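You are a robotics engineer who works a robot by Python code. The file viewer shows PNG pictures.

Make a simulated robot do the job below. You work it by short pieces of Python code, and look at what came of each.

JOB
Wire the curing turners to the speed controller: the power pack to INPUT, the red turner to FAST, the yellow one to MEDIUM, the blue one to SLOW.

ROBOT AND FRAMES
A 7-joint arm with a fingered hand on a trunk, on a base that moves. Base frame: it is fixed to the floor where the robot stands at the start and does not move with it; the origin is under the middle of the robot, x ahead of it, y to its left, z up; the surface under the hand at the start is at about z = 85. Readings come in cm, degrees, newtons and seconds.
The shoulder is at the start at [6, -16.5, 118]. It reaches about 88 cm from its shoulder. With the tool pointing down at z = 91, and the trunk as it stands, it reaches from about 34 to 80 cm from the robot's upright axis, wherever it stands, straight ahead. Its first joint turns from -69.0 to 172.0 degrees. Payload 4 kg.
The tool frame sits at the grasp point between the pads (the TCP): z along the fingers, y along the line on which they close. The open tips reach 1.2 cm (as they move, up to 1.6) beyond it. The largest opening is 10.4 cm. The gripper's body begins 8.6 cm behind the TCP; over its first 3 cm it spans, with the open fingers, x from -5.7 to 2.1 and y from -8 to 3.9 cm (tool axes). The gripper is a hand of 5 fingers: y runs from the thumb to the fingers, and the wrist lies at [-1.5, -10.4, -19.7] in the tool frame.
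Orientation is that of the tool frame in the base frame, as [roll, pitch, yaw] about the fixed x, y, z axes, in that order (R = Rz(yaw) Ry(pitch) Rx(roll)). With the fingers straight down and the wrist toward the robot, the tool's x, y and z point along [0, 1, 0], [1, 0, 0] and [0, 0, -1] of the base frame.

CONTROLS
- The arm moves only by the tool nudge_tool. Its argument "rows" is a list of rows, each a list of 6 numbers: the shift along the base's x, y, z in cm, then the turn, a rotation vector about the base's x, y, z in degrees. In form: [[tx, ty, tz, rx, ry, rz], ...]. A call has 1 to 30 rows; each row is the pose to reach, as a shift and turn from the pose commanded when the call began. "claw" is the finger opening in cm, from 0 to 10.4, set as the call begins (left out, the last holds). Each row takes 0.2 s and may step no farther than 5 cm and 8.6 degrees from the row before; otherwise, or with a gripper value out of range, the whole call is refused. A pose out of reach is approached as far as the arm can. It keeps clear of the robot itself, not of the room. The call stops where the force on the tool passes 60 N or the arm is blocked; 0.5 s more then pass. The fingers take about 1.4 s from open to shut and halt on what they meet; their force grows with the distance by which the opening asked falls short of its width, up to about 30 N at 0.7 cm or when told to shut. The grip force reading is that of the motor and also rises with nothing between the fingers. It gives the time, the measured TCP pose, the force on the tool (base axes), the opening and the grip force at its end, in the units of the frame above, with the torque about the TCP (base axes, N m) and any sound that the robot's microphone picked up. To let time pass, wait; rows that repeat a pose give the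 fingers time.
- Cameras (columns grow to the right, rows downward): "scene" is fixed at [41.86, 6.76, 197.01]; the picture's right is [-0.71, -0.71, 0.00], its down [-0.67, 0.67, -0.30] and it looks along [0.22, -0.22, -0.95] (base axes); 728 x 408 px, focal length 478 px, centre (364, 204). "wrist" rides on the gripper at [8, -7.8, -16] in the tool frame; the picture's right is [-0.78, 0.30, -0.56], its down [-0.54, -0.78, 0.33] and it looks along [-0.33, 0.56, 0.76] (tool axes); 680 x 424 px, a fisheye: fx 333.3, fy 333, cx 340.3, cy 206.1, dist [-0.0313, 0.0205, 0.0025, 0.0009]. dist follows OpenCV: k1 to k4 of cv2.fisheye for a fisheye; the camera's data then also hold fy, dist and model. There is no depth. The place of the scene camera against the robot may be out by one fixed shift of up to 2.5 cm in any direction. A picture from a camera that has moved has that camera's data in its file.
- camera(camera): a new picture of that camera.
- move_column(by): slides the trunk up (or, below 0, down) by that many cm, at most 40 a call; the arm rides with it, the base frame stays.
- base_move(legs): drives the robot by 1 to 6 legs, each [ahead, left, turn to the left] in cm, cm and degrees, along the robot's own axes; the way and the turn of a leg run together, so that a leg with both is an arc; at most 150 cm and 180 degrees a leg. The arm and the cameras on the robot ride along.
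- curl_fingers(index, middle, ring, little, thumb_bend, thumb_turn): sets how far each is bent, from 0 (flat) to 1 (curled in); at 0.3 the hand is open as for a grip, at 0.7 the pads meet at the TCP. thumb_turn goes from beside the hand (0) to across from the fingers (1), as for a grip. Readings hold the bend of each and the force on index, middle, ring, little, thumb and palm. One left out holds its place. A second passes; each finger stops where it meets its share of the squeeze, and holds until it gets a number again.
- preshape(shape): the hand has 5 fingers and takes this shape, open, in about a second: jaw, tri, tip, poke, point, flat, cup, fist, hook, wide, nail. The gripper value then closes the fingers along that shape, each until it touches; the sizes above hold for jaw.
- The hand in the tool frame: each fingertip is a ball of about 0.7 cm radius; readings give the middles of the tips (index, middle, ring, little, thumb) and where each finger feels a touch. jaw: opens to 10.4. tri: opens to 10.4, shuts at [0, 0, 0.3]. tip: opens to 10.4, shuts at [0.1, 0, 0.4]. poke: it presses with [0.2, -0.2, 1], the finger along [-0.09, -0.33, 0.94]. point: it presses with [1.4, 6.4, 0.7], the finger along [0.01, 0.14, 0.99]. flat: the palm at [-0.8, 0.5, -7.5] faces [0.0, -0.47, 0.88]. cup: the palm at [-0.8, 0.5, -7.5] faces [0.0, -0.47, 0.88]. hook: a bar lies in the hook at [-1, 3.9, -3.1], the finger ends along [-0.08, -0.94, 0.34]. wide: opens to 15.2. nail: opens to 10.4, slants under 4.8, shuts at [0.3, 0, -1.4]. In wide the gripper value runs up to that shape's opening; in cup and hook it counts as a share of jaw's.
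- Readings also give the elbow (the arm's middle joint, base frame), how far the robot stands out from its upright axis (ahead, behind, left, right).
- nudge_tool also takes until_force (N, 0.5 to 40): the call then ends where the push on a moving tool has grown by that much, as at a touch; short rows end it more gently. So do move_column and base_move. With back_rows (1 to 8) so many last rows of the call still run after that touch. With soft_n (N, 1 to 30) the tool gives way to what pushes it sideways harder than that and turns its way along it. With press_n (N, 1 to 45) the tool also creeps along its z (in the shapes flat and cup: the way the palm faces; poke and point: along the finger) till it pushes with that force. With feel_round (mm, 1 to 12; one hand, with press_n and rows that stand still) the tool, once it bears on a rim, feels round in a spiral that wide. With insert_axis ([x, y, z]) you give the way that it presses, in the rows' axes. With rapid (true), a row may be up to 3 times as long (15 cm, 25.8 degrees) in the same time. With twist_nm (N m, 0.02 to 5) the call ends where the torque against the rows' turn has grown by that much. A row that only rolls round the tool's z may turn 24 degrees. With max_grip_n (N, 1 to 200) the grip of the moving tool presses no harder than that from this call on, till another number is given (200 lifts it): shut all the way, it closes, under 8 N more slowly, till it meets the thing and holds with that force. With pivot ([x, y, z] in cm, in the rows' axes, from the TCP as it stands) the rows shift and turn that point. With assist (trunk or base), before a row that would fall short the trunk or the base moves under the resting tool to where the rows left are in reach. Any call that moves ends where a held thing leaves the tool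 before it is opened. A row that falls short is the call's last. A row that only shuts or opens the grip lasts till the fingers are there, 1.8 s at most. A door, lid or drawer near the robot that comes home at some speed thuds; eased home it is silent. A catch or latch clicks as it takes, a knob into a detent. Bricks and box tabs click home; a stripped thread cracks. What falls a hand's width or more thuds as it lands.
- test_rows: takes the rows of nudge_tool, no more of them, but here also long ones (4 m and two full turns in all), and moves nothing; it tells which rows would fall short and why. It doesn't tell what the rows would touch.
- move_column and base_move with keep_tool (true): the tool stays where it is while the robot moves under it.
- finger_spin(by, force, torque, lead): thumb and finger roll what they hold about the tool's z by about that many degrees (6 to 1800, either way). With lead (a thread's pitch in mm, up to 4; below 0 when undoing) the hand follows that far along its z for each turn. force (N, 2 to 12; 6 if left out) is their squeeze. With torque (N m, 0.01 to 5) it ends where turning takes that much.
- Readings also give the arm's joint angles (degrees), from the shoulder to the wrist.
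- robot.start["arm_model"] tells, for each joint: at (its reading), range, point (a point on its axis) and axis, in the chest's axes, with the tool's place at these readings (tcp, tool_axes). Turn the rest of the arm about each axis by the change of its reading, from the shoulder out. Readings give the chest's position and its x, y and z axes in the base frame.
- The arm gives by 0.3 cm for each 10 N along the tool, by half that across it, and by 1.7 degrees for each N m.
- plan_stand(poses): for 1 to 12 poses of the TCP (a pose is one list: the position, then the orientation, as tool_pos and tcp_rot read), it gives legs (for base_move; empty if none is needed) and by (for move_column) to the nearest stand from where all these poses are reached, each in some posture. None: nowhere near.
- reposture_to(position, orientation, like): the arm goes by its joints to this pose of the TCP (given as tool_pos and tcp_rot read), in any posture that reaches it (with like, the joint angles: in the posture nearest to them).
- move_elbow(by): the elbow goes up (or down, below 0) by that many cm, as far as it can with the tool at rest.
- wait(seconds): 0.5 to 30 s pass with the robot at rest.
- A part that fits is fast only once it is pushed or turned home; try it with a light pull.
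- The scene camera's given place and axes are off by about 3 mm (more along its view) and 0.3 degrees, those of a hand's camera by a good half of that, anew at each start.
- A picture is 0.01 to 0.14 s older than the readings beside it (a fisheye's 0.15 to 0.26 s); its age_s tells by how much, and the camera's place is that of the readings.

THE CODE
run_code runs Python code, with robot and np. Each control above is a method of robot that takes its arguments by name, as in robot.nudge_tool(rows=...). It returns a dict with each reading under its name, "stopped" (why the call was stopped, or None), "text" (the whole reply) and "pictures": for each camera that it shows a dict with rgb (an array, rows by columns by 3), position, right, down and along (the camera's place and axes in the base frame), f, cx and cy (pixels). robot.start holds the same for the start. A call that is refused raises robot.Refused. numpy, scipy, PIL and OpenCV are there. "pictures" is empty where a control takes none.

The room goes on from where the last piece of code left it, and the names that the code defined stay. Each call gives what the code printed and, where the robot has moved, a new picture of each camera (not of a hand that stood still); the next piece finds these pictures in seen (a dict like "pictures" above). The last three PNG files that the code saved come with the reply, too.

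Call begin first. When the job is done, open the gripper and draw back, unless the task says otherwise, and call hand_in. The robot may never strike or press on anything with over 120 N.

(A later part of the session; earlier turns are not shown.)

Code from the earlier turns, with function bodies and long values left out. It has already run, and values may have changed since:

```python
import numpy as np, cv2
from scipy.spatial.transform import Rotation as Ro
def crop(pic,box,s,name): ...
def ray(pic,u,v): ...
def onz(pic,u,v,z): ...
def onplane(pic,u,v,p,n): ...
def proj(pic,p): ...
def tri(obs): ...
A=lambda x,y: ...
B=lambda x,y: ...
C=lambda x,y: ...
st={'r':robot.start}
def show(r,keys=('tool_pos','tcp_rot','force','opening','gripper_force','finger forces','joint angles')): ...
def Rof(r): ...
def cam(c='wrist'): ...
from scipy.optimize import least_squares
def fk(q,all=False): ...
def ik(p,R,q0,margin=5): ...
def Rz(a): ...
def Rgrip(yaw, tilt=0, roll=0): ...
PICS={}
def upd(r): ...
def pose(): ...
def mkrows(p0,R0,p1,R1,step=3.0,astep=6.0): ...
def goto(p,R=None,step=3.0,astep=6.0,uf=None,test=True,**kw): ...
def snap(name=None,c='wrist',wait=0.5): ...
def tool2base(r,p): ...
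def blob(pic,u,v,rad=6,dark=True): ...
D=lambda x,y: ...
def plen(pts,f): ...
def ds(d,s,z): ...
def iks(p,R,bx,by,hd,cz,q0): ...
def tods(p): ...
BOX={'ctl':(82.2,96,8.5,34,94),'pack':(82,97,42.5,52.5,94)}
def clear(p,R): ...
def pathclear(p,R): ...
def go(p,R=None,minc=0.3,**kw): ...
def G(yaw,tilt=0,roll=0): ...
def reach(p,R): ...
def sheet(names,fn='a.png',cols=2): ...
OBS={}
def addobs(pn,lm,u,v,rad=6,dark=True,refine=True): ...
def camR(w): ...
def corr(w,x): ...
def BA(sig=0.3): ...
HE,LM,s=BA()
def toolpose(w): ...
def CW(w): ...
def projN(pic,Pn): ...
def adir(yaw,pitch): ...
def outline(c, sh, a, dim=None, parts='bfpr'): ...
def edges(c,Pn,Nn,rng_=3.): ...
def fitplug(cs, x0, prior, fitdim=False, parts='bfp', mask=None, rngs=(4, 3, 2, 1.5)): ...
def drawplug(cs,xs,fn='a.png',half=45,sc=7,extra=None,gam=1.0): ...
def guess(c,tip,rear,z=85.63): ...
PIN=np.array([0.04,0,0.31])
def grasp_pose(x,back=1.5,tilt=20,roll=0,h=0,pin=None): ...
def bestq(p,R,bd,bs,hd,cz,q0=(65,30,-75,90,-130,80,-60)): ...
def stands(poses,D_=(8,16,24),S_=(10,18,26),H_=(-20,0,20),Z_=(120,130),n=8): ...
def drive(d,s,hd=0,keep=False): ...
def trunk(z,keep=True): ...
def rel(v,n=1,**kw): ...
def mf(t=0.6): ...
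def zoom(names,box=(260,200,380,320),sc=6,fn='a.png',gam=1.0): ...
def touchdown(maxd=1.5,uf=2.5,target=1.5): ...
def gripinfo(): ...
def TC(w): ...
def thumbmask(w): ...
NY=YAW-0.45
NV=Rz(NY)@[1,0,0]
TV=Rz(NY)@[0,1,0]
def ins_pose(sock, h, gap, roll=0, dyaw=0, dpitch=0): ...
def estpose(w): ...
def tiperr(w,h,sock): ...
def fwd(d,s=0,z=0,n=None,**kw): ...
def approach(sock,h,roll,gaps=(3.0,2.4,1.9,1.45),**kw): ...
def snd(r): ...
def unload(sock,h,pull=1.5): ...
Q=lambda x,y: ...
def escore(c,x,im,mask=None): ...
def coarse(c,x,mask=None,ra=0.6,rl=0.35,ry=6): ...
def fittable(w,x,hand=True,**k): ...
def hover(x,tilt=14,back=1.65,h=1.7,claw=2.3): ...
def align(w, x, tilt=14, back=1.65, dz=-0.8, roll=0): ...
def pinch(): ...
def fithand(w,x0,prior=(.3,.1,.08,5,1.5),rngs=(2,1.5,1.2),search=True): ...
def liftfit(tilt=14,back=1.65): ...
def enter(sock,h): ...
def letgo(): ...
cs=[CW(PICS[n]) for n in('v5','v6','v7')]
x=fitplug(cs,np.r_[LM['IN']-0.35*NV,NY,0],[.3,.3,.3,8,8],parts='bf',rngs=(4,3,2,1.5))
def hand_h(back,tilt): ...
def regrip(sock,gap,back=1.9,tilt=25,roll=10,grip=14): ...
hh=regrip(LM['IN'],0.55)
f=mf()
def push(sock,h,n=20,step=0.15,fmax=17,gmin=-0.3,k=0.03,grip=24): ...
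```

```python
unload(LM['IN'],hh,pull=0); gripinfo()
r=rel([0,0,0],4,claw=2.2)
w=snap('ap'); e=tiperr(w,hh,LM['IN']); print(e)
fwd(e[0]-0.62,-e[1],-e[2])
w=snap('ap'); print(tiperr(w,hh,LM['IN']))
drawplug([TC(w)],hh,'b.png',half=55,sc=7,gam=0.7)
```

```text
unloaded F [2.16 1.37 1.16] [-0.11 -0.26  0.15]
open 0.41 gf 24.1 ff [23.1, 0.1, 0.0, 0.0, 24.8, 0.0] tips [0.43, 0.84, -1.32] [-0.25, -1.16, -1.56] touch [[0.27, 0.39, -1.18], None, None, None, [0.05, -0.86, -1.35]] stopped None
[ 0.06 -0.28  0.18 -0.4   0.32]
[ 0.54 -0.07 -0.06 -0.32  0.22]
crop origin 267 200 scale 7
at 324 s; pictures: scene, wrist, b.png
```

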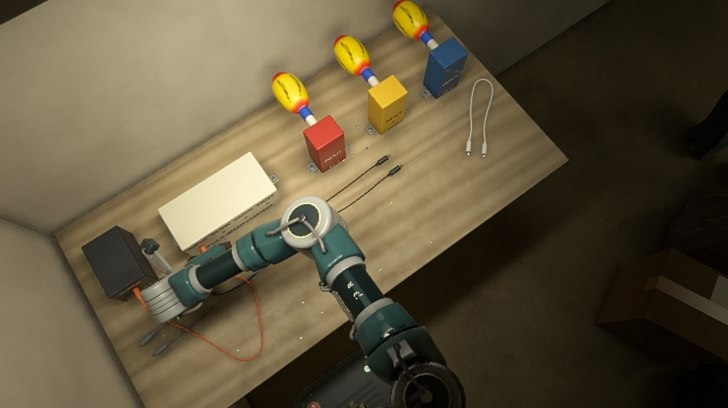

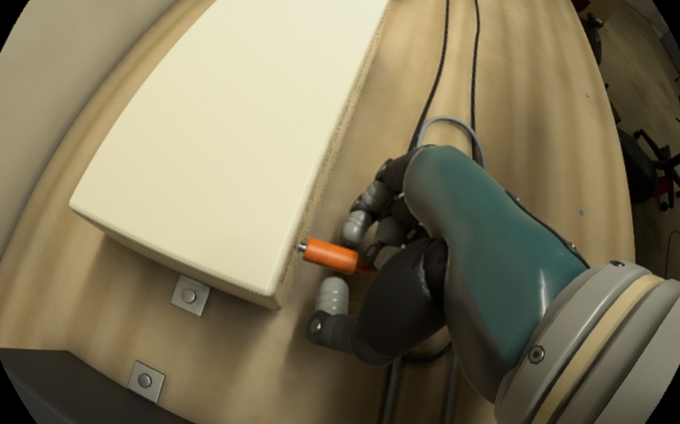

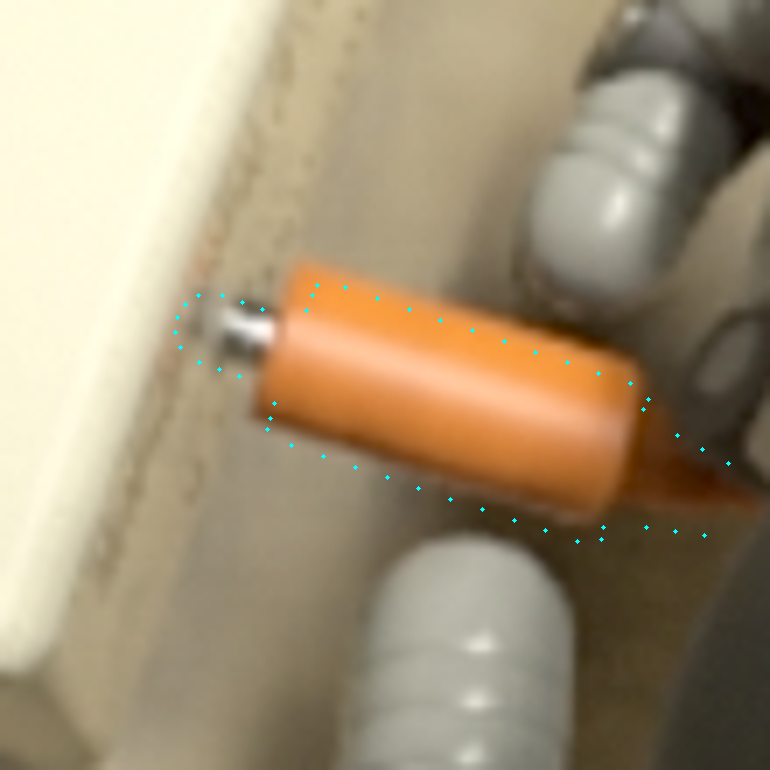

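```python
fwd(0.0,-0.12,0)
r=rel([0,0,0],4,claw=0,max_grip_n=7); f=mf(); gripinfo(); print(tods(f))
r=rel([0,0,0],3,claw=0,max_grip_n=24); f=mf(); gripinfo(); print(tods(f)); w=snap('i2',wait=0); print(tiperr(w,hh,LM['IN']))
def wiggle(sock,F=13,amp=3,roll=0,n=24,turns=2):
    p0,R0=pose(); piv=sock+0.2*NV-p0; rows=[]
    for i in range(n):
        ph=2*np.pi*turns*(i+1)/n; a=amp*min(1,(i+1)/4,(n-1-i)/4)
        rv=a*(np.cos(ph)*TV+np.sin(ph)*np.array([0,0,1.]))+roll*np.sin(ph)*NV*min(1,(n-1-i)/2)
        rows.append([0,0,0]+list(map(float,rv)))
    r=upd(robot.nudge_tool(rows=rows+[[0]*6]*2,pivot=list(map(float,piv)),press_n=F,insert_axis=list(map(float,NV))))
    print(r['stopped'],snd(r),tods(np.array(r['force']))); return r
r=wiggle(LM['IN']); print(r['text'])
f=mf(); w=snap('pu',wait=0); print(tods(f),tiperr(w,hh,LM['IN']),snd(st['r'])); gripinfo()
zoom(['i2','pu'],box=(260,200,380,320),gam=0.7)
```

```text
open 0.75 gf 7.3 ff [6.8, 0.0, 0.0, 0.0, 7.6, 0.0] tips [0.31, 0.91, -1.38] [0.31, -1.27, -1.55] touch [[0.39, 0.45, -1.39], None, None, None, [0.32, -0.83, -1.53]] stopped None
[-1.39  0.38  0.05]
open 0.58 gf 24.2 ff [21.7, 0.0, 0.0, 0.1, 20.8, 0.0] tips [0.34, 0.8, -1.41] [0.16, -1.32, -1.66] touch [[0.4, 0.43, -1.55], None, None, None, [0.29, -0.71, -1.55]] stopped None
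[-0.55 -0.43 -0.01]
[ 0.6  -0.27 -0.08 -0.36  0.3 ]
None ['heard: snap'] [-14.81  -0.53   0.6 ]
time: 334.1
tool_pos: [84.41, 15.04, 87.33]
tcp_rot: [-168.4, -24.2, -16.9]
force: [-14.7, 1.9, 0.6]
mean force: [-12.93, 1.32, 0.09]
ft_torque: [-0.05, -0.2, -0.06]
opening: 0.61
gripper_force: 23.9
shape: nail
bend: [0.75, 1.0, 1.0, 1.0, 0.5, 1.0]
finger forces: [23.8, 0.0, 0.1, 0.0, 22.9, 0.0]
fingertips: [[0.34, 0.8, -1.41], [-0.78, -0.18, -5.92], [-2.51, -0.35, -6.47], [-3.69, -0.64, -7.06], [0.23, -1.16, -1.6]]
touch: [[0.38, 0.5, -1.52], -, -, -, [0.15, -0.79, -1.73]]
joint angles: [74.0, 5.9, -102.5, 79.2, -128.1, 98.3, 1.7]
elbow: [63.1, -3.35, 116.02]
joints allow a turn about the tool's z of: [230.0, -80.0]
trunk travel left (down, up): [-75.3, 15.7]
robot x, y, heading: [28.34, 20.86, -9.3]
stands out: [57.4, 24.0, 24.0, 25.0]
chest position: [28.13, 20.65, 125.58]
chest axes: [[0.9864, -0.1642, -0.0005], [0.1642, 0.9864, 0.001], [0.0003, -0.0011, 1.0]]
heard: snap
[-14.11  -1.03   0.3 ] [ 0.05  0.08 -0.22 -0.33 -0.08] []
open 0.61 gf 24.2 ff [23.9, 0.0, 0.0, 0.0, 22.9, 0.0] tips [0.34, 0.8, -1.41] [0.23, -1.16, -1.6] touch [[0.39, 0.46, -1.48], None, None, None, [0.22, -0.78, -1.71]] stopped None
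at 335 s; pictures: scene, wrist, a.png
```

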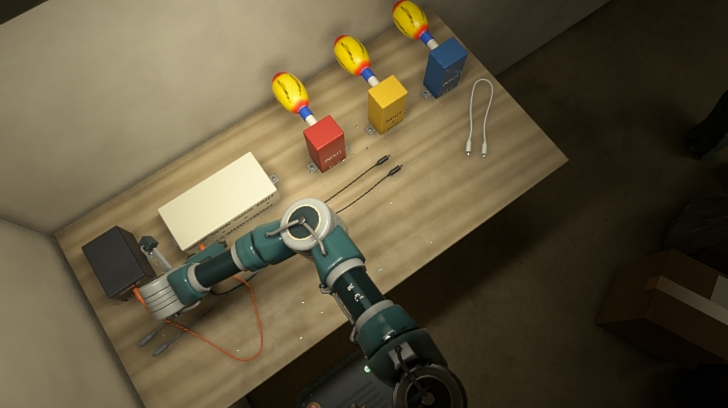

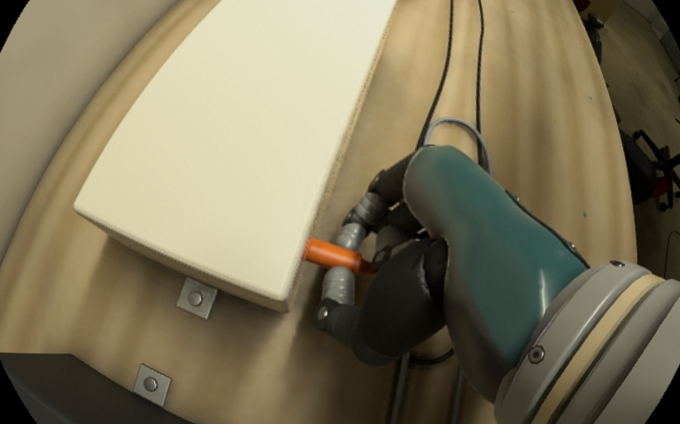

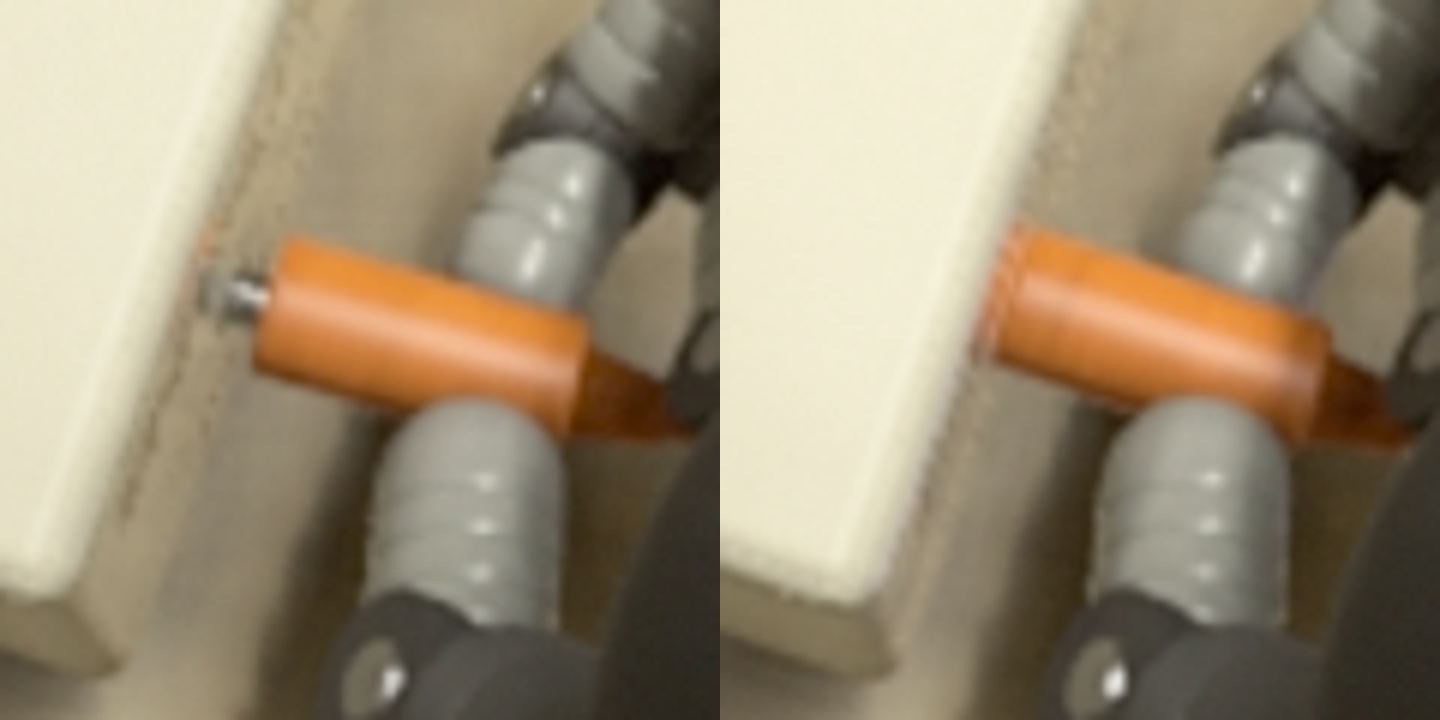

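```python
unload(LM['IN'],hh,pull=1.5)
fwd(0.08); letgo()
r=go(ds(72,20,97),G(50,15,5)); w=snap('v8')
r=go(ds(66,15,100),G(70,10,5))
drive(20,-5,0)
show(st['r'])
views=[((73,-12,92),(85,0,-8)),((73,-26,92),(85,0,-8)),((73,-15,91),(45,25,-5)),((72,-8,91),(10,35,5))]
for i,(p,a) in enumerate(views):
    try:
        r=go(ds(*p),G(*a)); show(r,('tool_pos','joint angles','elbow')); snap(f'd{i}')
    except RuntimeError as e: print(i,e)
sheet([f'd{i}' for i in range(4) if f'd{i}' in PICS]); crop(PICS['v8'],(0,40,400,340),3,'b.png')
```

```text
unloaded F [ 1.38  2.6  -0.73] [ 0.19 -0.13 -0.11]
[] [-0.6, -0.8, 0.2]
drive None [19.74 -5.24  0.  ] -0.09999999999999964 [48.1, 24.0, 24.0, 49.3]
stopped: None | tool_pos=[58.37, -25.07, 99.81] tcp_rot=[-175.4, -10.1, 59.7] force=[0.5, -0.6, -1.1] opening=2.51 gripper_force=0.0 finger forces=[0.1, 0.1, 0.0, 0.0, 0.0, 0.0] joint angles=[105.2, 50.1, -118.7, 139.5, -131.4, 76.9, -58.4]
stopped: None | tool_pos=[70.1, -23.69, 92.13] joint angles=[94.9, 33.6, -124.7, 116.3, -150.8, 68.9, -67.8] elbow=[47.76, -47.71, 126.76]
stopped: None | tool_pos=[67.92, -37.6, 91.95] joint angles=[96.7, 59.5, -124.2, 119.3, -153.6, 55.6, -85.7] elbow=[35.56, -56.51, 124.64]
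stopped: None | tool_pos=[69.65, -26.69, 91.15] joint angles=[79.7, 41.4, -109.8, 119.5, -158.2, 85.9, -34.6] elbow=[44.17, -50.53, 118.28]
stopped: None | tool_pos=[69.73, -19.63, 90.84] joint angles=[81.4, 19.7, -110.2, 109.6, -138.2, 103.9, 9.0] elbow=[52.0, -40.27, 117.81]
at 359 s; pictures: scene, wrist, a.png, b.png
```

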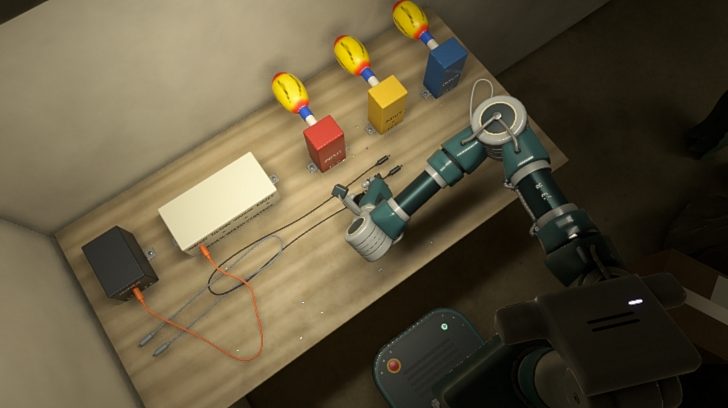

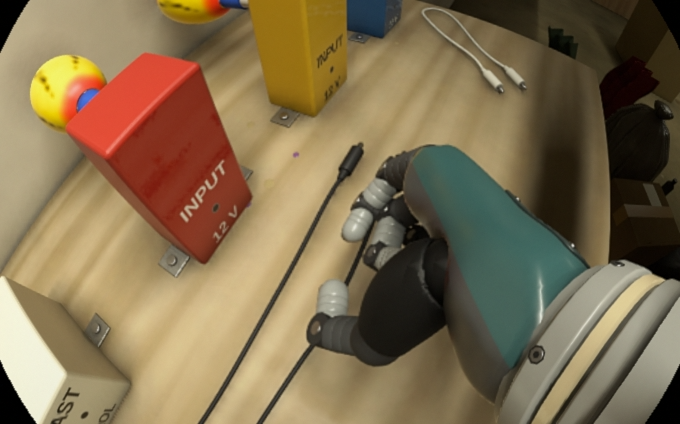

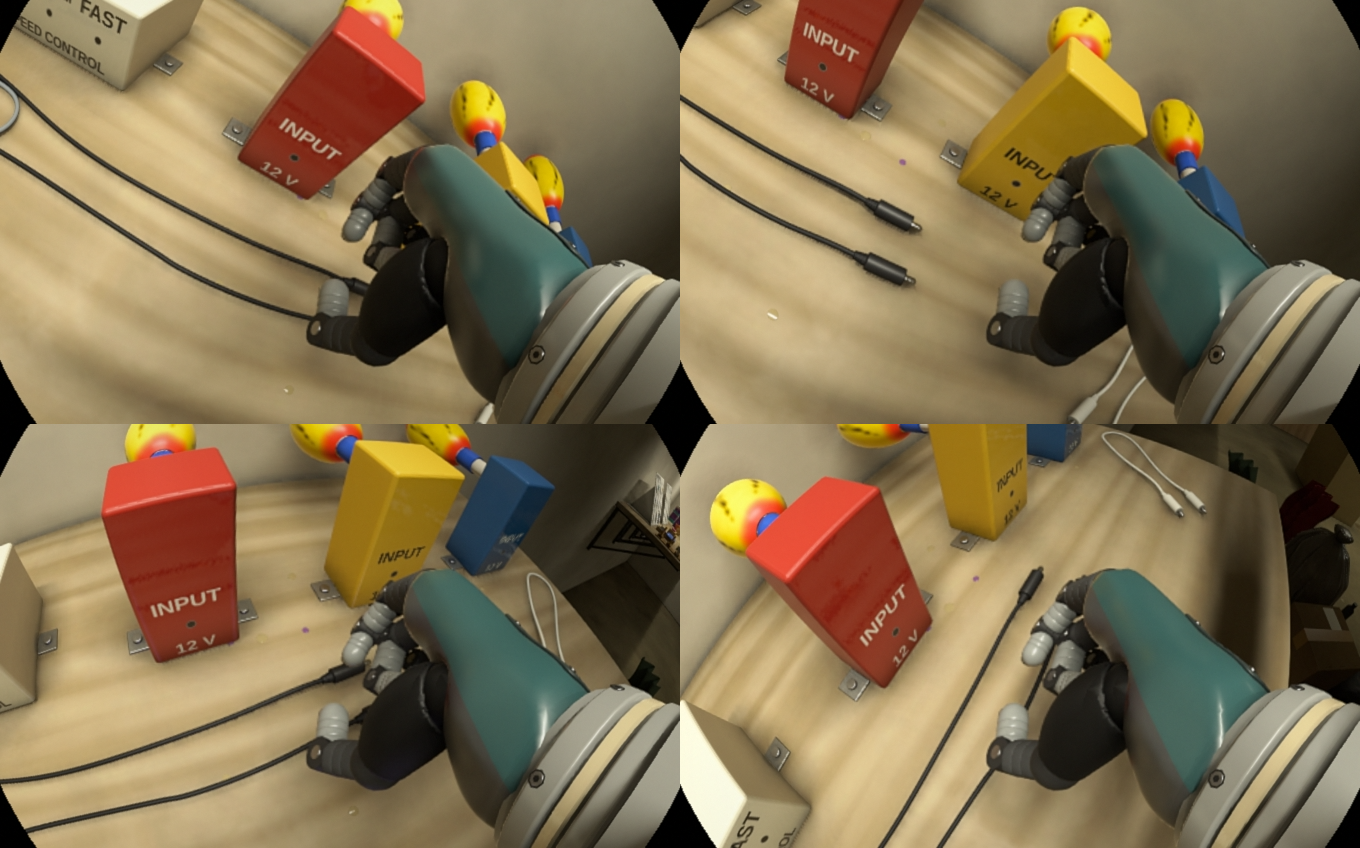

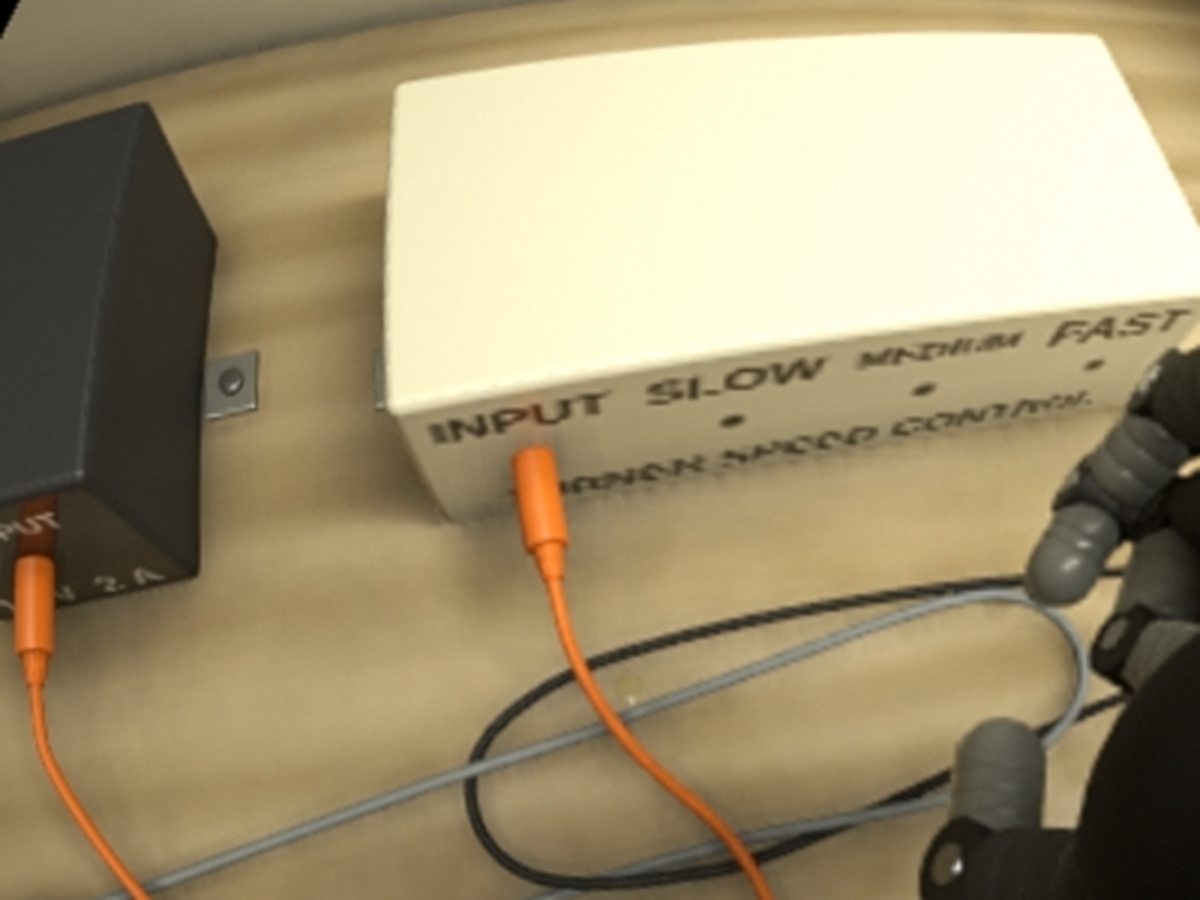

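```python
r=go(ds(68,-15,98),G(50,15,0))
drive(20,-24,0)
views=[((73,-31,91),(45,25,-5)),((72,-26,91),(10,35,5)),((72,-44,92),(10,35,5)),((73,-50,92),(45,25,0)),((73,-46,92),(85,0,-5)),((66,-46,93),(100,5,0))]
for i,(p,a) in enumerate(views):
    try:
        r=go(ds(*p),G(*a)); show(r,('tool_pos','joint angles','elbow')); snap(f'e{i}')
    except RuntimeError as e: print(i,e)
sheet([f'e{i}' for i in range(6) if f'e{i}' in PICS])
```

```text
drive None [ 19.87 -24.03   0.  ] 0.20000000000000107 [53.0, 24.0, 24.0, 45.3]
stopped: None | tool_pos=[66.93, -42.73, 90.94] joint angles=[91.0, 32.6, -122.5, 119.0, -151.6, 84.0, -23.2] elbow=[45.46, -65.58, 122.56]
stopped: None | tool_pos=[66.68, -37.29, 91.01] joint angles=[85.2, 16.8, -113.9, 109.1, -133.7, 102.0, 12.4] elbow=[50.58, -57.35, 119.85]
stopped: None | tool_pos=[63.86, -55.12, 91.98] joint angles=[91.6, 46.8, -123.5, 121.6, -146.2, 88.7, 2.6] elbow=[39.31, -71.55, 123.85]
stopped: None | tool_pos=[63.96, -61.43, 92.21] joint angles=[102.0, 65.9, -131.9, 119.5, -153.1, 56.3, -43.9] elbow=[28.7, -76.64, 125.32]
stopped: None | tool_pos=[64.58, -57.15, 91.76] joint angles=[109.4, 55.9, -139.3, 118.4, -149.7, 49.2, -81.4] elbow=[33.47, -74.71, 128.93]
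stopped: None | tool_pos=[57.6, -56.15, 93.08] joint angles=[112.7, 72.7, -137.6, 126.4, -135.4, 39.6, -113.4] elbow=[24.92, -77.7, 126.55]
at 377 s; pictures: scene, wrist, a.png
```

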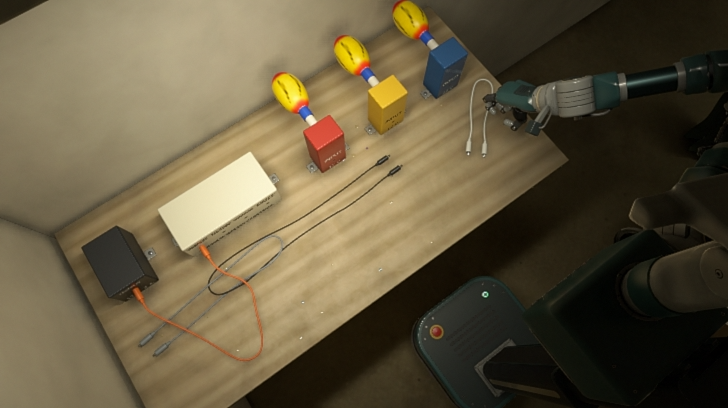

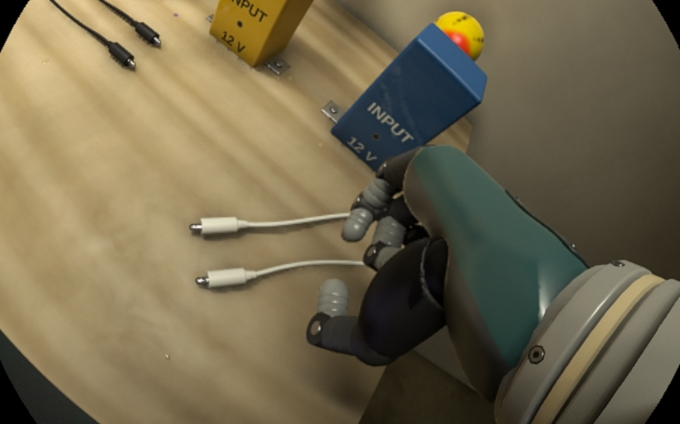

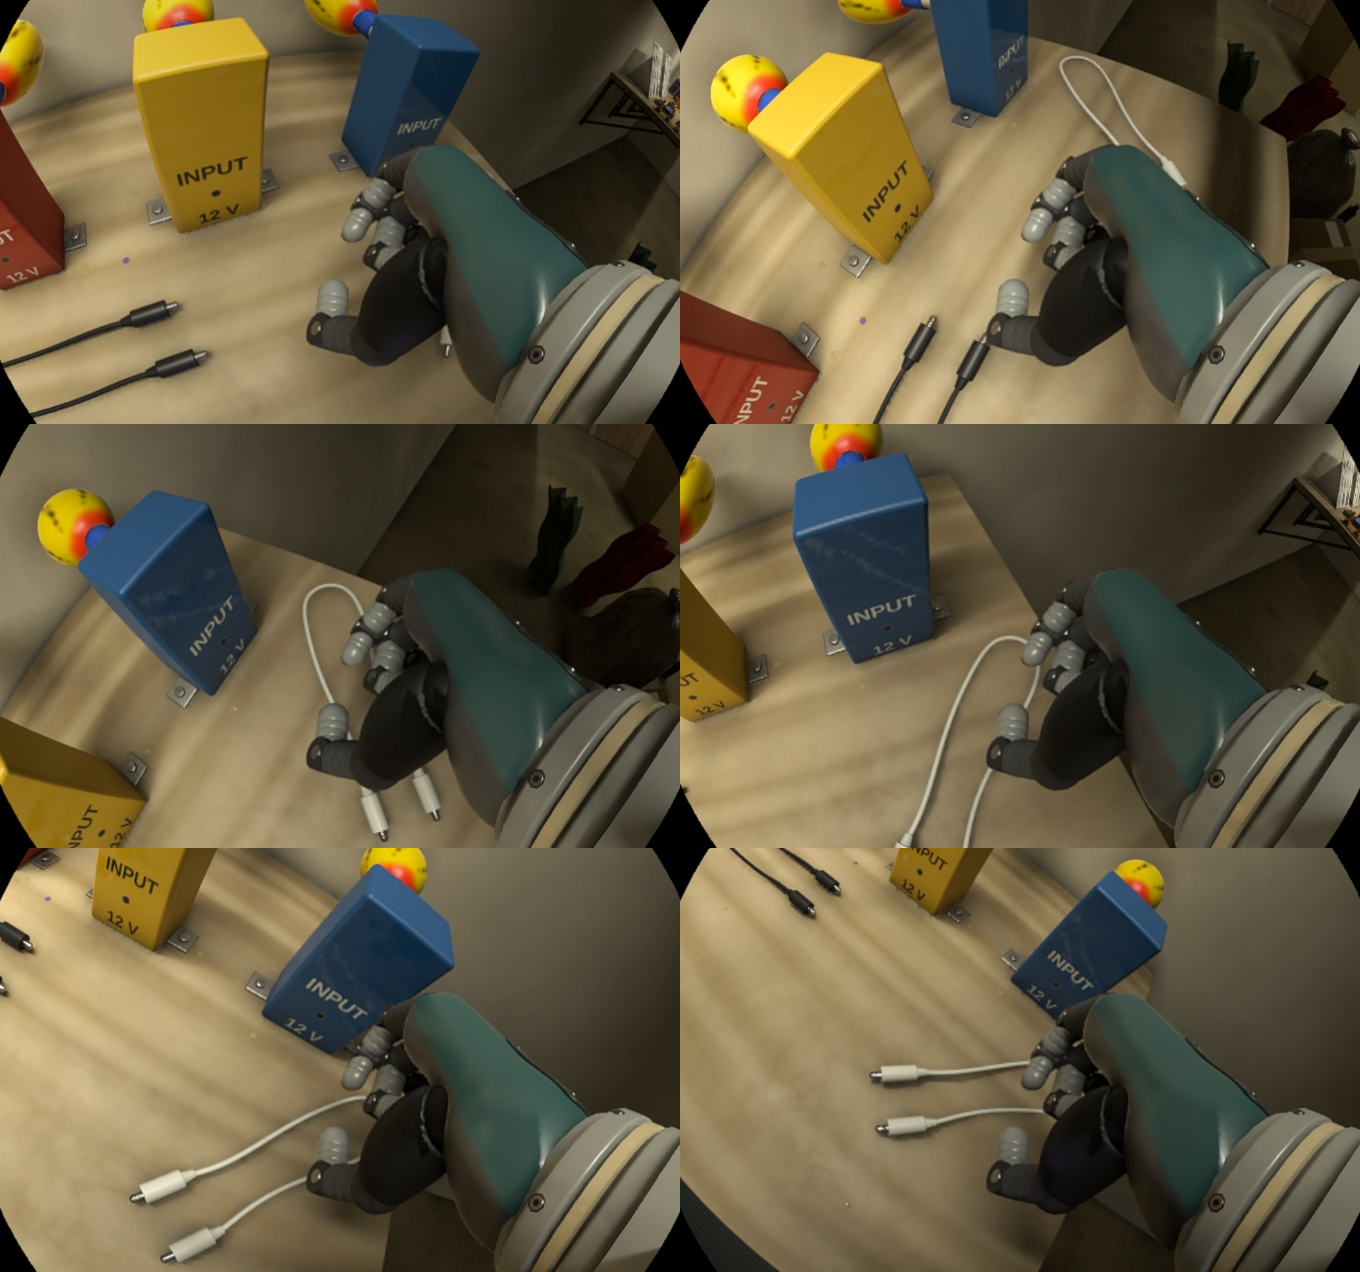

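```python
def cblob(pic,u,v,rad=7):
    im=pic['rgb'].astype(float)
    for _ in range(3):
        u0,v0=int(round(u)),int(round(v)); sub=im[v0-rad:v0+rad+1,u0-rad:u0+rad+1]
        yy,xx=np.mgrid[-rad:rad+1,-rad:rad+1]; rr=np.hypot(xx,yy)
        bg=np.median(sub[(rr>rad-1.5)&(rr<=rad+.5)],axis=0); d=np.linalg.norm(sub-bg,axis=2); d[rr>rad]=0
        m=np.percentile(d,92); wgt=np.clip(np.minimum(d,m*0.8)-0.35*m,0,None)
        u=u0+(wgt*xx).sum()/wgt.sum(); v=v0+(wgt*yy).sum()/wgt.sum()
    return u,v
raw2={'d0':{'RE':(294,158),'FA':(97,41),'ME':(49,12)},'d1':{'RE':(142,67),'YE':(336,183)},'d2':{'RE':(189,202),'YE':(396,149)},
'd3':{'RE':(215,207),'YE':(331,69),'FA':(84,414)},'e0':{'YE':(215,193)},'e1':{'YE':(217,208),'RE':(91,406),'BL':(332,75)},
'e2':{'BL':(223,218)},'e3':{'BL':(207,204)},'e4':{'BL':(320,167),'YE':(128,53)},'e5':{'BL':(376,136),'YE':(240,23)}}
for pn,d in raw2.items():
    for lm,(u,v) in d.items():
        uv=cblob(PICS[pn],u,v); OBS[(pn,lm)]=uv
        if np.hypot(uv[0]-u,uv[1]-v)>1.5: print('moved',pn,lm,uv,u,v)
def BA2(sig=0.3):
    lms=sorted({l for _,l in OBS}); pns=sorted({p for p,_ in OBS})
    L0=np.array([tri([(PICS[pn],*uv) for (pn,l),uv in OBS.items() if l==lm])[0] for lm in lms]); nl=len(lms)*3
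    def f(x):
        L=x[6:6+nl].reshape(-1,3); V=x[6+nl:].reshape(-1,6); C={pn:corr(PICS[pn],x[:6]+V[i]) for i,pn in enumerate(pns)}
        e=[(proj(C[pn],L[lms.index(l)])-uv)/sig for (pn,l),uv in OBS.items()]
        return np.r_[np.ravel(e),x[:3]/0.2,x[3:6]/0.2,(V/[.06,.06,.06,.07,.07,.07]).ravel()]
    s=least_squares(f,np.r_[np.zeros(6),L0.ravel(),np.zeros(6*len(pns))])
    sd=np.sqrt(np.diag(np.linalg.inv(s.jac.T@s.jac)))
    print('handeye',s.x[:6],'sd',sd[:6],'chi',np.sqrt(np.sum(s.fun**2)/(len(s.fun)-len(s.x))))
    L={l:s.x[6+3*i:9+3*i] for i,l in enumerate(lms)}
    for i,l in enumerate(lms): print(l,tods(L[l]),L[l]@NV,sd[6+3*i:9+3*i])
    return s.x[:6],L
HE2,LM2=BA2()
print('top',tods(tri([(CW(PICS['e3']),117,108),(CW(PICS['e2']),117,172),(CW(PICS['e4']),369,55)])[0]))
c=CW(PICS['e5'])
xw1=fittable(PICS['e5'],guess(c,(190,229),(238,225))); xw2=fittable(PICS['e5'],guess(c,(195,282),(246,275))); print(xw1,tods(xw1[:3]),xw2,tods(xw2[:3]))
drawplug([c],[xw1,xw2],half=55,sc=7)
```

```text
moved d2 RE (np.float64(190.73857937135887), np.float64(199.84742877307113)) 189 202
moved d2 YE (np.float64(393.83863227664347), np.float64(151.93623613460323)) 396 149
moved e1 BL (np.float64(332.9720881372817), np.float64(69.97464839774258)) 332 75
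moved e4 YE (np.float64(125.51738878078677), np.float64(51.47513188032565)) 128 53
handeye [ 0.04  0.04  0.2  -0.03 -0.01 -0.03] sd [0.06 0.05 0.11 0.08 0.09 0.05] chi 0.7311314388939414
BL [ 81.86 -44.41  89.07] 82.20296179219767 [0.07 0.05 0.12]
FA [82.33 10.57 89.  ] 82.24842761067745 [0.06 0.04 0.11]
IN [82.48 28.56 88.94] 82.25697186422293 [0.06 0.04 0.11]
ME [82.37 16.56 88.99] 82.24136695055878 [0.06 0.04 0.11]
PK [82.6  45.53 88.93] 82.24385362311004 [0.08 0.04 0.12]
RE [82.21 -8.45 88.98] 82.27581374856253 [0.08 0.05 0.12]
SL [82.42 22.56 88.96] 82.24478705845752 [0.06 0.04 0.11]
YE [ 82.04 -26.46  88.97] 82.24535522780117 [0.06 0.05 0.11]
top [ 82.64 -41.04  98.88]
[ 58.65 -48.11  85.63 122.34   0.06] [ 65.72 -37.89  85.63] [ 55.42 -50.51  85.64 125.95   0.07] [ 62.93 -40.78  85.64]
crop origin 160 195 scale 7
at 377 s; pictures: a.png
```

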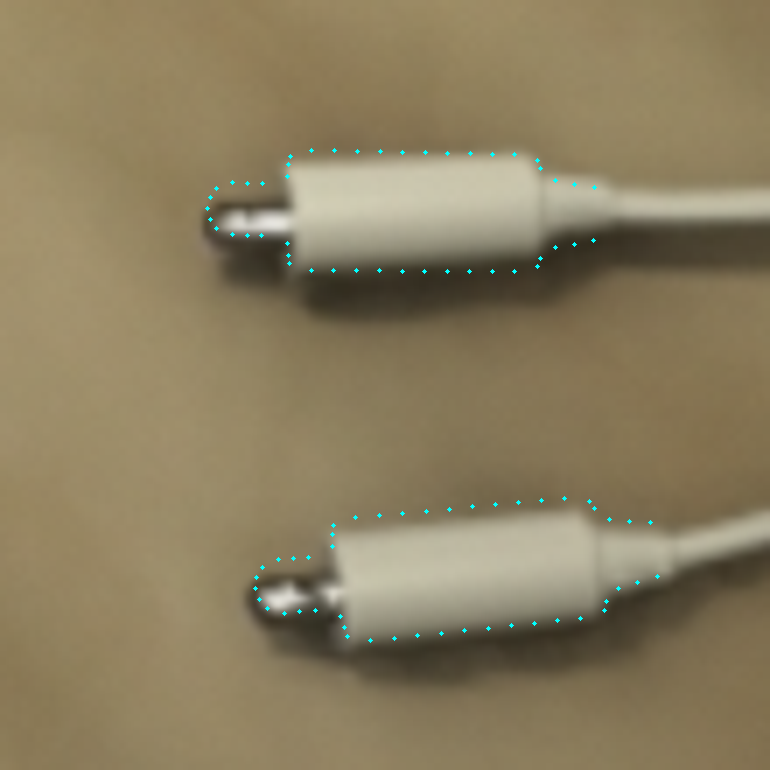

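```python
HE=(HE+HE2)/2
for k in LM2:
    p=LM2[k].copy(); p+=NV*(82.25-p@NV); p[2]=88.98; LM[k]=p
for nm,k in (('red','RE'),('yel','YE'),('blu','BL')):
    d,s_,_=tods(LM[k]); BOX[nm]=(d,d+6.5,s_-3.6,s_+3.6,99.2); BOX[nm+'f']=(88,104,s_-3.3,s_+3.3,100)
c=CW(PICS['d1'])
xb1=fittable(PICS['d1'],guess(c,(241,230),(196,207))); xb2=fittable(PICS['d1'],guess(c,(235,283),(186,261))); print(xb1,tods(xb1[:3]),xb2,tods(xb2[:3]))
drawplug([c],[xb1,xb2],'b.png',half=55,sc=7,gam=0.7)
r=go(ds(66,-35,97),G(85,0,0))
upd(robot.preshape(shape='tip')); rel([0,0,0],3,claw=2.4)
drive(15,-8,0,keep=False); trunk(122); show(st['r'])
def tip_pose(x,back=1.35,tilt=5,h=0,flip=False):
    R=Rgrip(x[3]+(180 if flip else 0),tilt,-1.0); c=x[:3]-back*adir(x[3],0); c[2]=86.05+h
    return c-R@PIN,R
p,R=tip_pose(xb2,h=3,flip=True,tilt=0); r=go(p,R); show(r)
w=snap('g1'); x=fittable(w,xb2); print(x); drawplug([CW(w)],x,half=55,sc=7,gam=0.7)
```

```text
[ 71.83 -32.58  85.64 -98.32  -0.09] [ 76.19 -20.41  85.64] [ 67.75 -32.79  85.64 -97.9   -0.07] [ 72.19 -21.28  85.64]
crop origin 160 190 scale 7
drive None [15.17 -7.64  0.  ] 0.09999999999999964 [50.4, 24.0, 24.0, 48.9]
trunk None [13.93, -10.45, 122.18]
stopped: None | tool_pos=[57.17, -28.57, 97.05] tcp_rot=[179.8, 0.0, 75.8] force=[-0.4, 0.0, 0.1] opening=2.24 gripper_force=0.1 finger forces=[0.1, 0.0, 0.0, 0.0, 0.1, 0.1] joint angles=[103.1, 49.8, -116.2, 133.2, -133.9, 74.5, -81.4]
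stopped: None | tool_pos=[68.05, -31.61, 89.3] tcp_rot=[179.0, -0.2, 82.0] force=[-0.1, 0.4, 0.1] opening=2.24 gripper_force=0.1 finger forces=[0.0, 0.0, 0.0, 0.1, 0.1, 0.1] joint angles=[93.3, 44.1, -118.0, 107.9, -138.9, 54.0, -94.2]
[ 67.91 -32.77  85.64 -98.11   0.03]
crop origin 255 225 scale 7
at 386 s; pictures: scene, wrist, b.png, a.png
```

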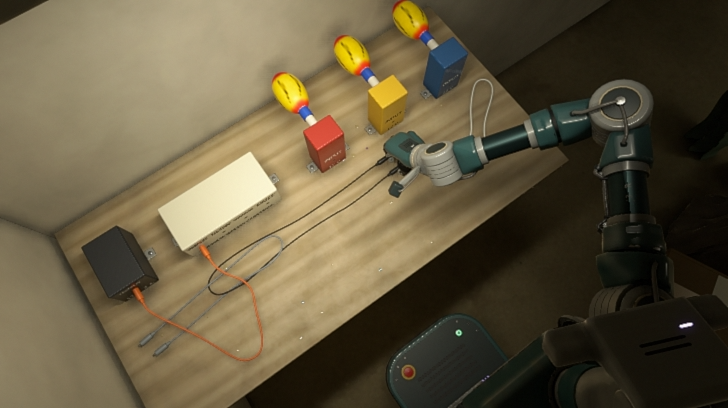

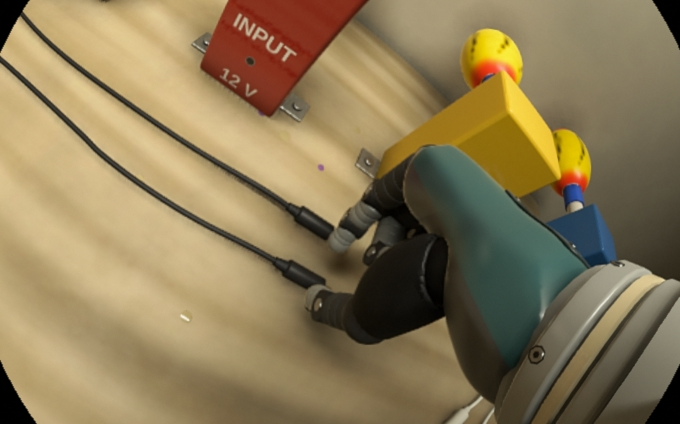

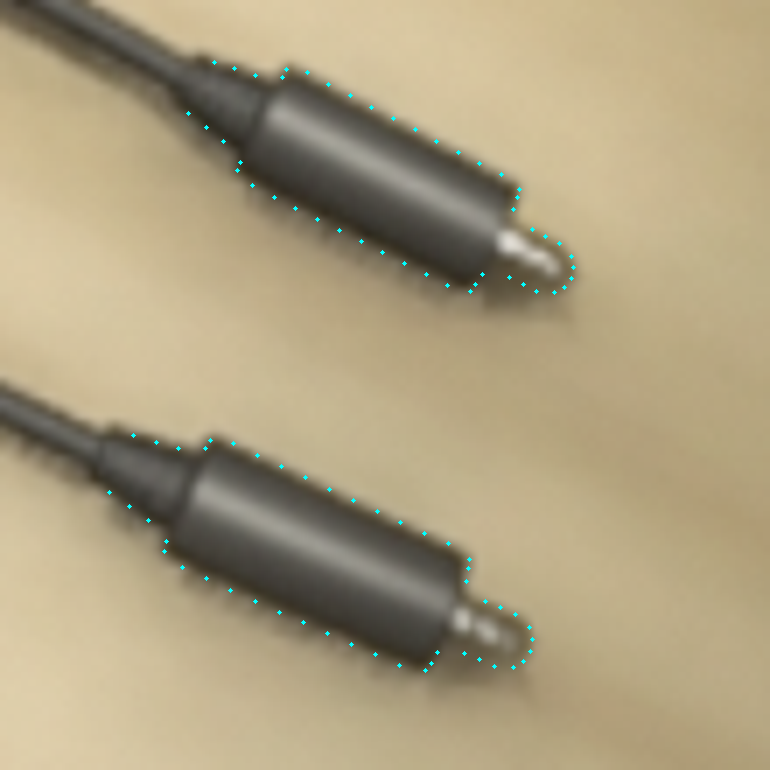

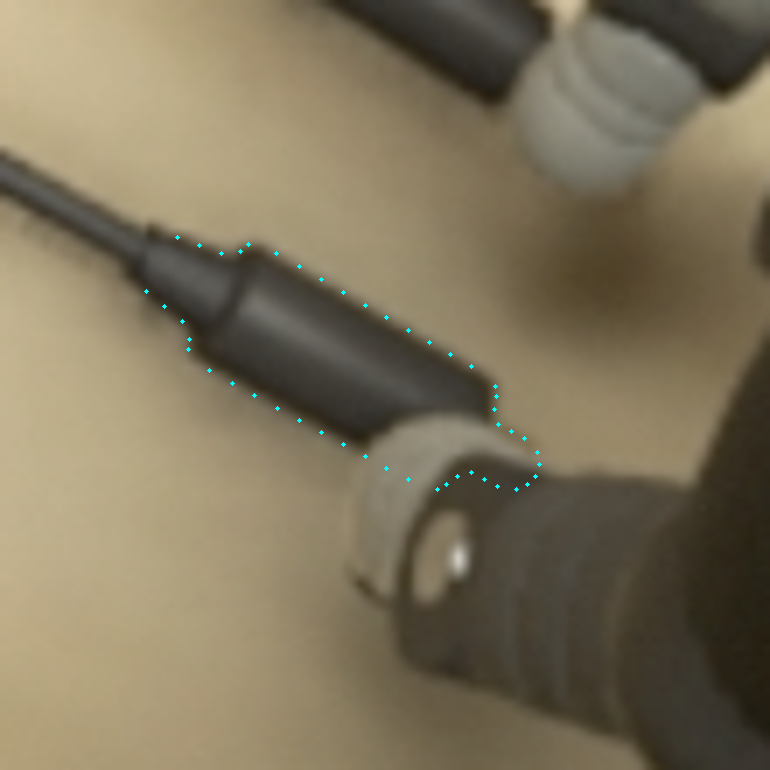

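```python
def tippinch(x,flip=False,tilt=5,back=1.35):
    w=PICS['g1']; pt,Rt=toolpose(w); p,R=tip_pose(x,back=back,tilt=tilt,h=0.7,flip=flip)
    v=p-pt; rv=Ro.from_matrix(R@Rt.T).as_rotvec(degrees=True)
    rel(np.r_[v[0],v[1],0,rv],max(1,int(np.linalg.norm(rv)/3)+1)); r=rel([0,0,v[2]],6,until_force=4)
    touchdown(target=1.5)
    r=rel([0,0,0],3,claw=0,max_grip_n=6); gripinfo()
    r=rel([0,0,1.5],3); gripinfo(); snap('g5')
def setdown(up=4):
    r=rel([0,0,-2.0],14,until_force=2.0); gripinfo()
    r=rel([0,0,0],3,claw=2.4); rel([0,0,up],3); return snap('g6')
tippinch(x,flip=True,tilt=0)
for p,y in [((62,-17),45),((57,-8),0),((56,0),-20),((56,0),-45),((57,5),-60)]:
    print(p,y,reach(ds(*p,87.8),G(y,0,0)))
```

```text
touchdown [-0.47 -0.34  1.72] [67.85, -31.65, 86.16] [0.0, 0.0, 0.0, 0.0, 1.6, 0.0] [None, None, None, None, [0.31, -2.41, 1.14]]
open 0.79 gf 6.2 ff [6.0, 0.1, 0.0, 0.1, 5.6, 0.0] tips [0.14, 0.98, 0.42] [0.02, -1.3, 0.33] touch [[0.1, 0.69, 0.56], None, None, None, [0.03, -0.68, 0.41]] stopped None
open 0.78 gf 5.8 ff [5.4, 0.0, 0.1, 0.0, 5.4, 0.1] tips [0.14, 0.98, 0.42] [0.02, -1.3, 0.33] touch [[0.08, 0.51, 0.57], None, None, None, [0.06, -0.65, 0.49]] stopped None
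(62, -17) 45 ok
(57, -8) 0 ok
(56, 0) -20 ok
(56, 0) -45 ok
(57, 5) -60 ok
at 395 s; pictures: scene, wrist
```

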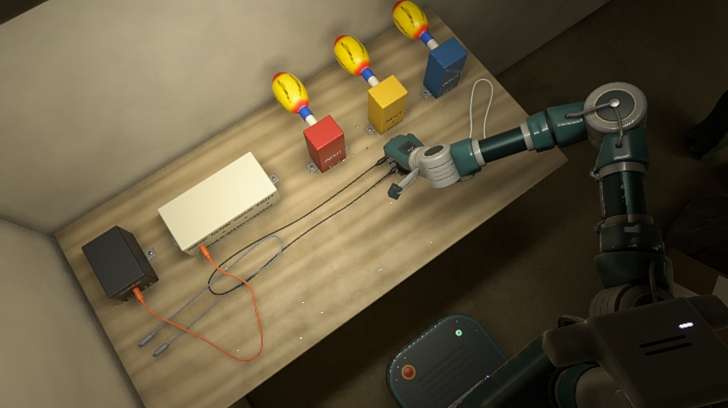

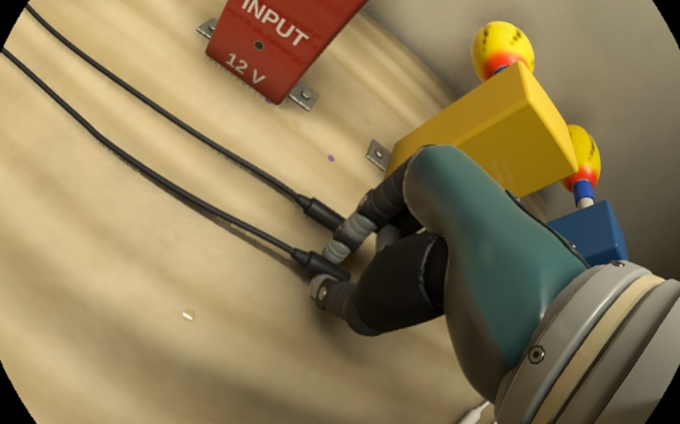

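```python
def carry(wps,z=87.8,step=1.5,tilt=0):
    for d,s_,y in wps:
        r=go(ds(d,s_,z),G(y,tilt,-1),step=step,astep=4,minc=-0.3)
        print((d,s_,y),r['force'],r['opening'],r['gripper_force'],r['joint angles'])
        if r['stopped']: return False
    return True
carry([(63,-20,70),(54,-19,50)])
sc=cam('scene'); crop(sc,(120,120,480,400),3,'a.png')
```

```text
(63, -20, 70) [0.0, 0.4, -0.3] 0.78 5.9 [86.3, 44.1, -115.3, 123.4, -146.2, 81.1, -66.5]
(54, -19, 50) [-0.6, 0.5, 0.2] 0.78 6.3 [82.5, 36.2, -115.5, 133.2, -138.5, 104.0, -36.9]
at 399 s; pictures: scene, wrist, a.png
```

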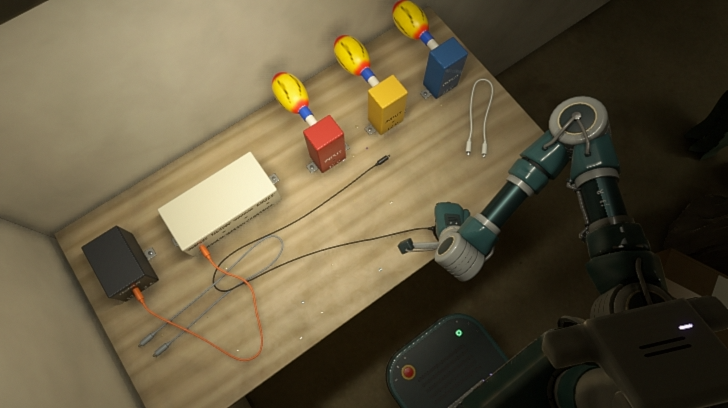

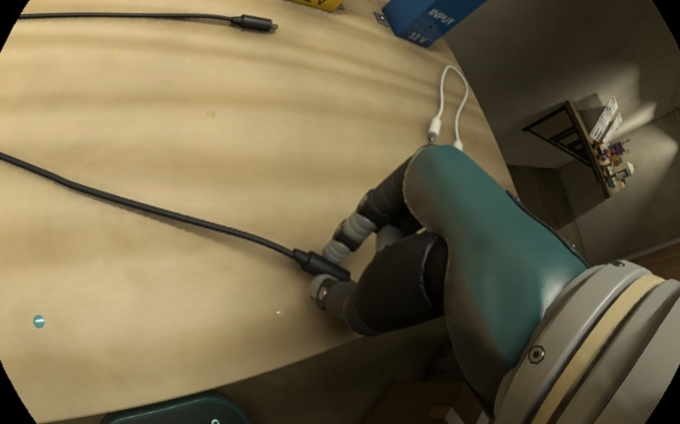

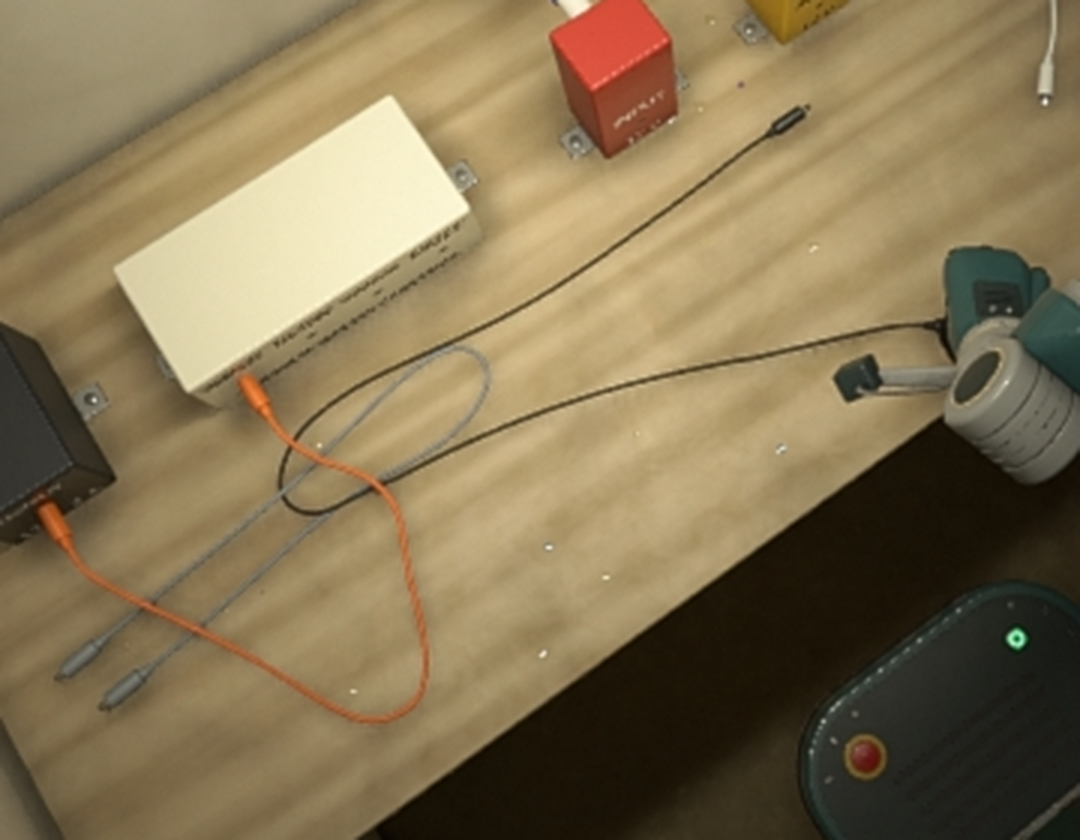

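```python
ok=carry([(54,-12,15)])
drive(13,6,-5,keep=True)
ok=carry([(54,-4,-20),(55,5,-45)])
drive(13,18,-10,keep=True)
ok=carry([(58,16,-60)])
sc=cam('scene'); crop(sc,(120,120,480,400),3,'a.png')
```

```text
(54, -12, 15) [-0.1, 0.2, 0.2] 0.78 6.2 [86.6, 14.7, -113.9, 114.3, -105.2, 107.1, -2.1]
drive None [12.93  5.48  0.  ] -4.9 [46.0, 24.0, 24.0, 40.4]
(54, -4, -20) [0.7, -0.6, 0.7] 0.78 6.4 [88.6, 14.2, -117.7, 99.3, -89.1, 100.1, 10.8]
(55, 5, -45) [0.0, 0.0, 0.4] 0.78 6.1 [83.3, 3.1, -110.5, 80.5, -76.2, 102.0, 27.7]
drive None [13.4  18.37  0.  ] -10.299999999999999 [53.7, 24.0, 24.0, 30.7]
(58, 16, -60) [-0.3, -0.7, 0.9] 0.56 5.9 [80.0, -1.6, -106.2, 66.7, -75.0, 104.8, 29.1]
at 416 s; pictures: scene, wrist, a.png
```

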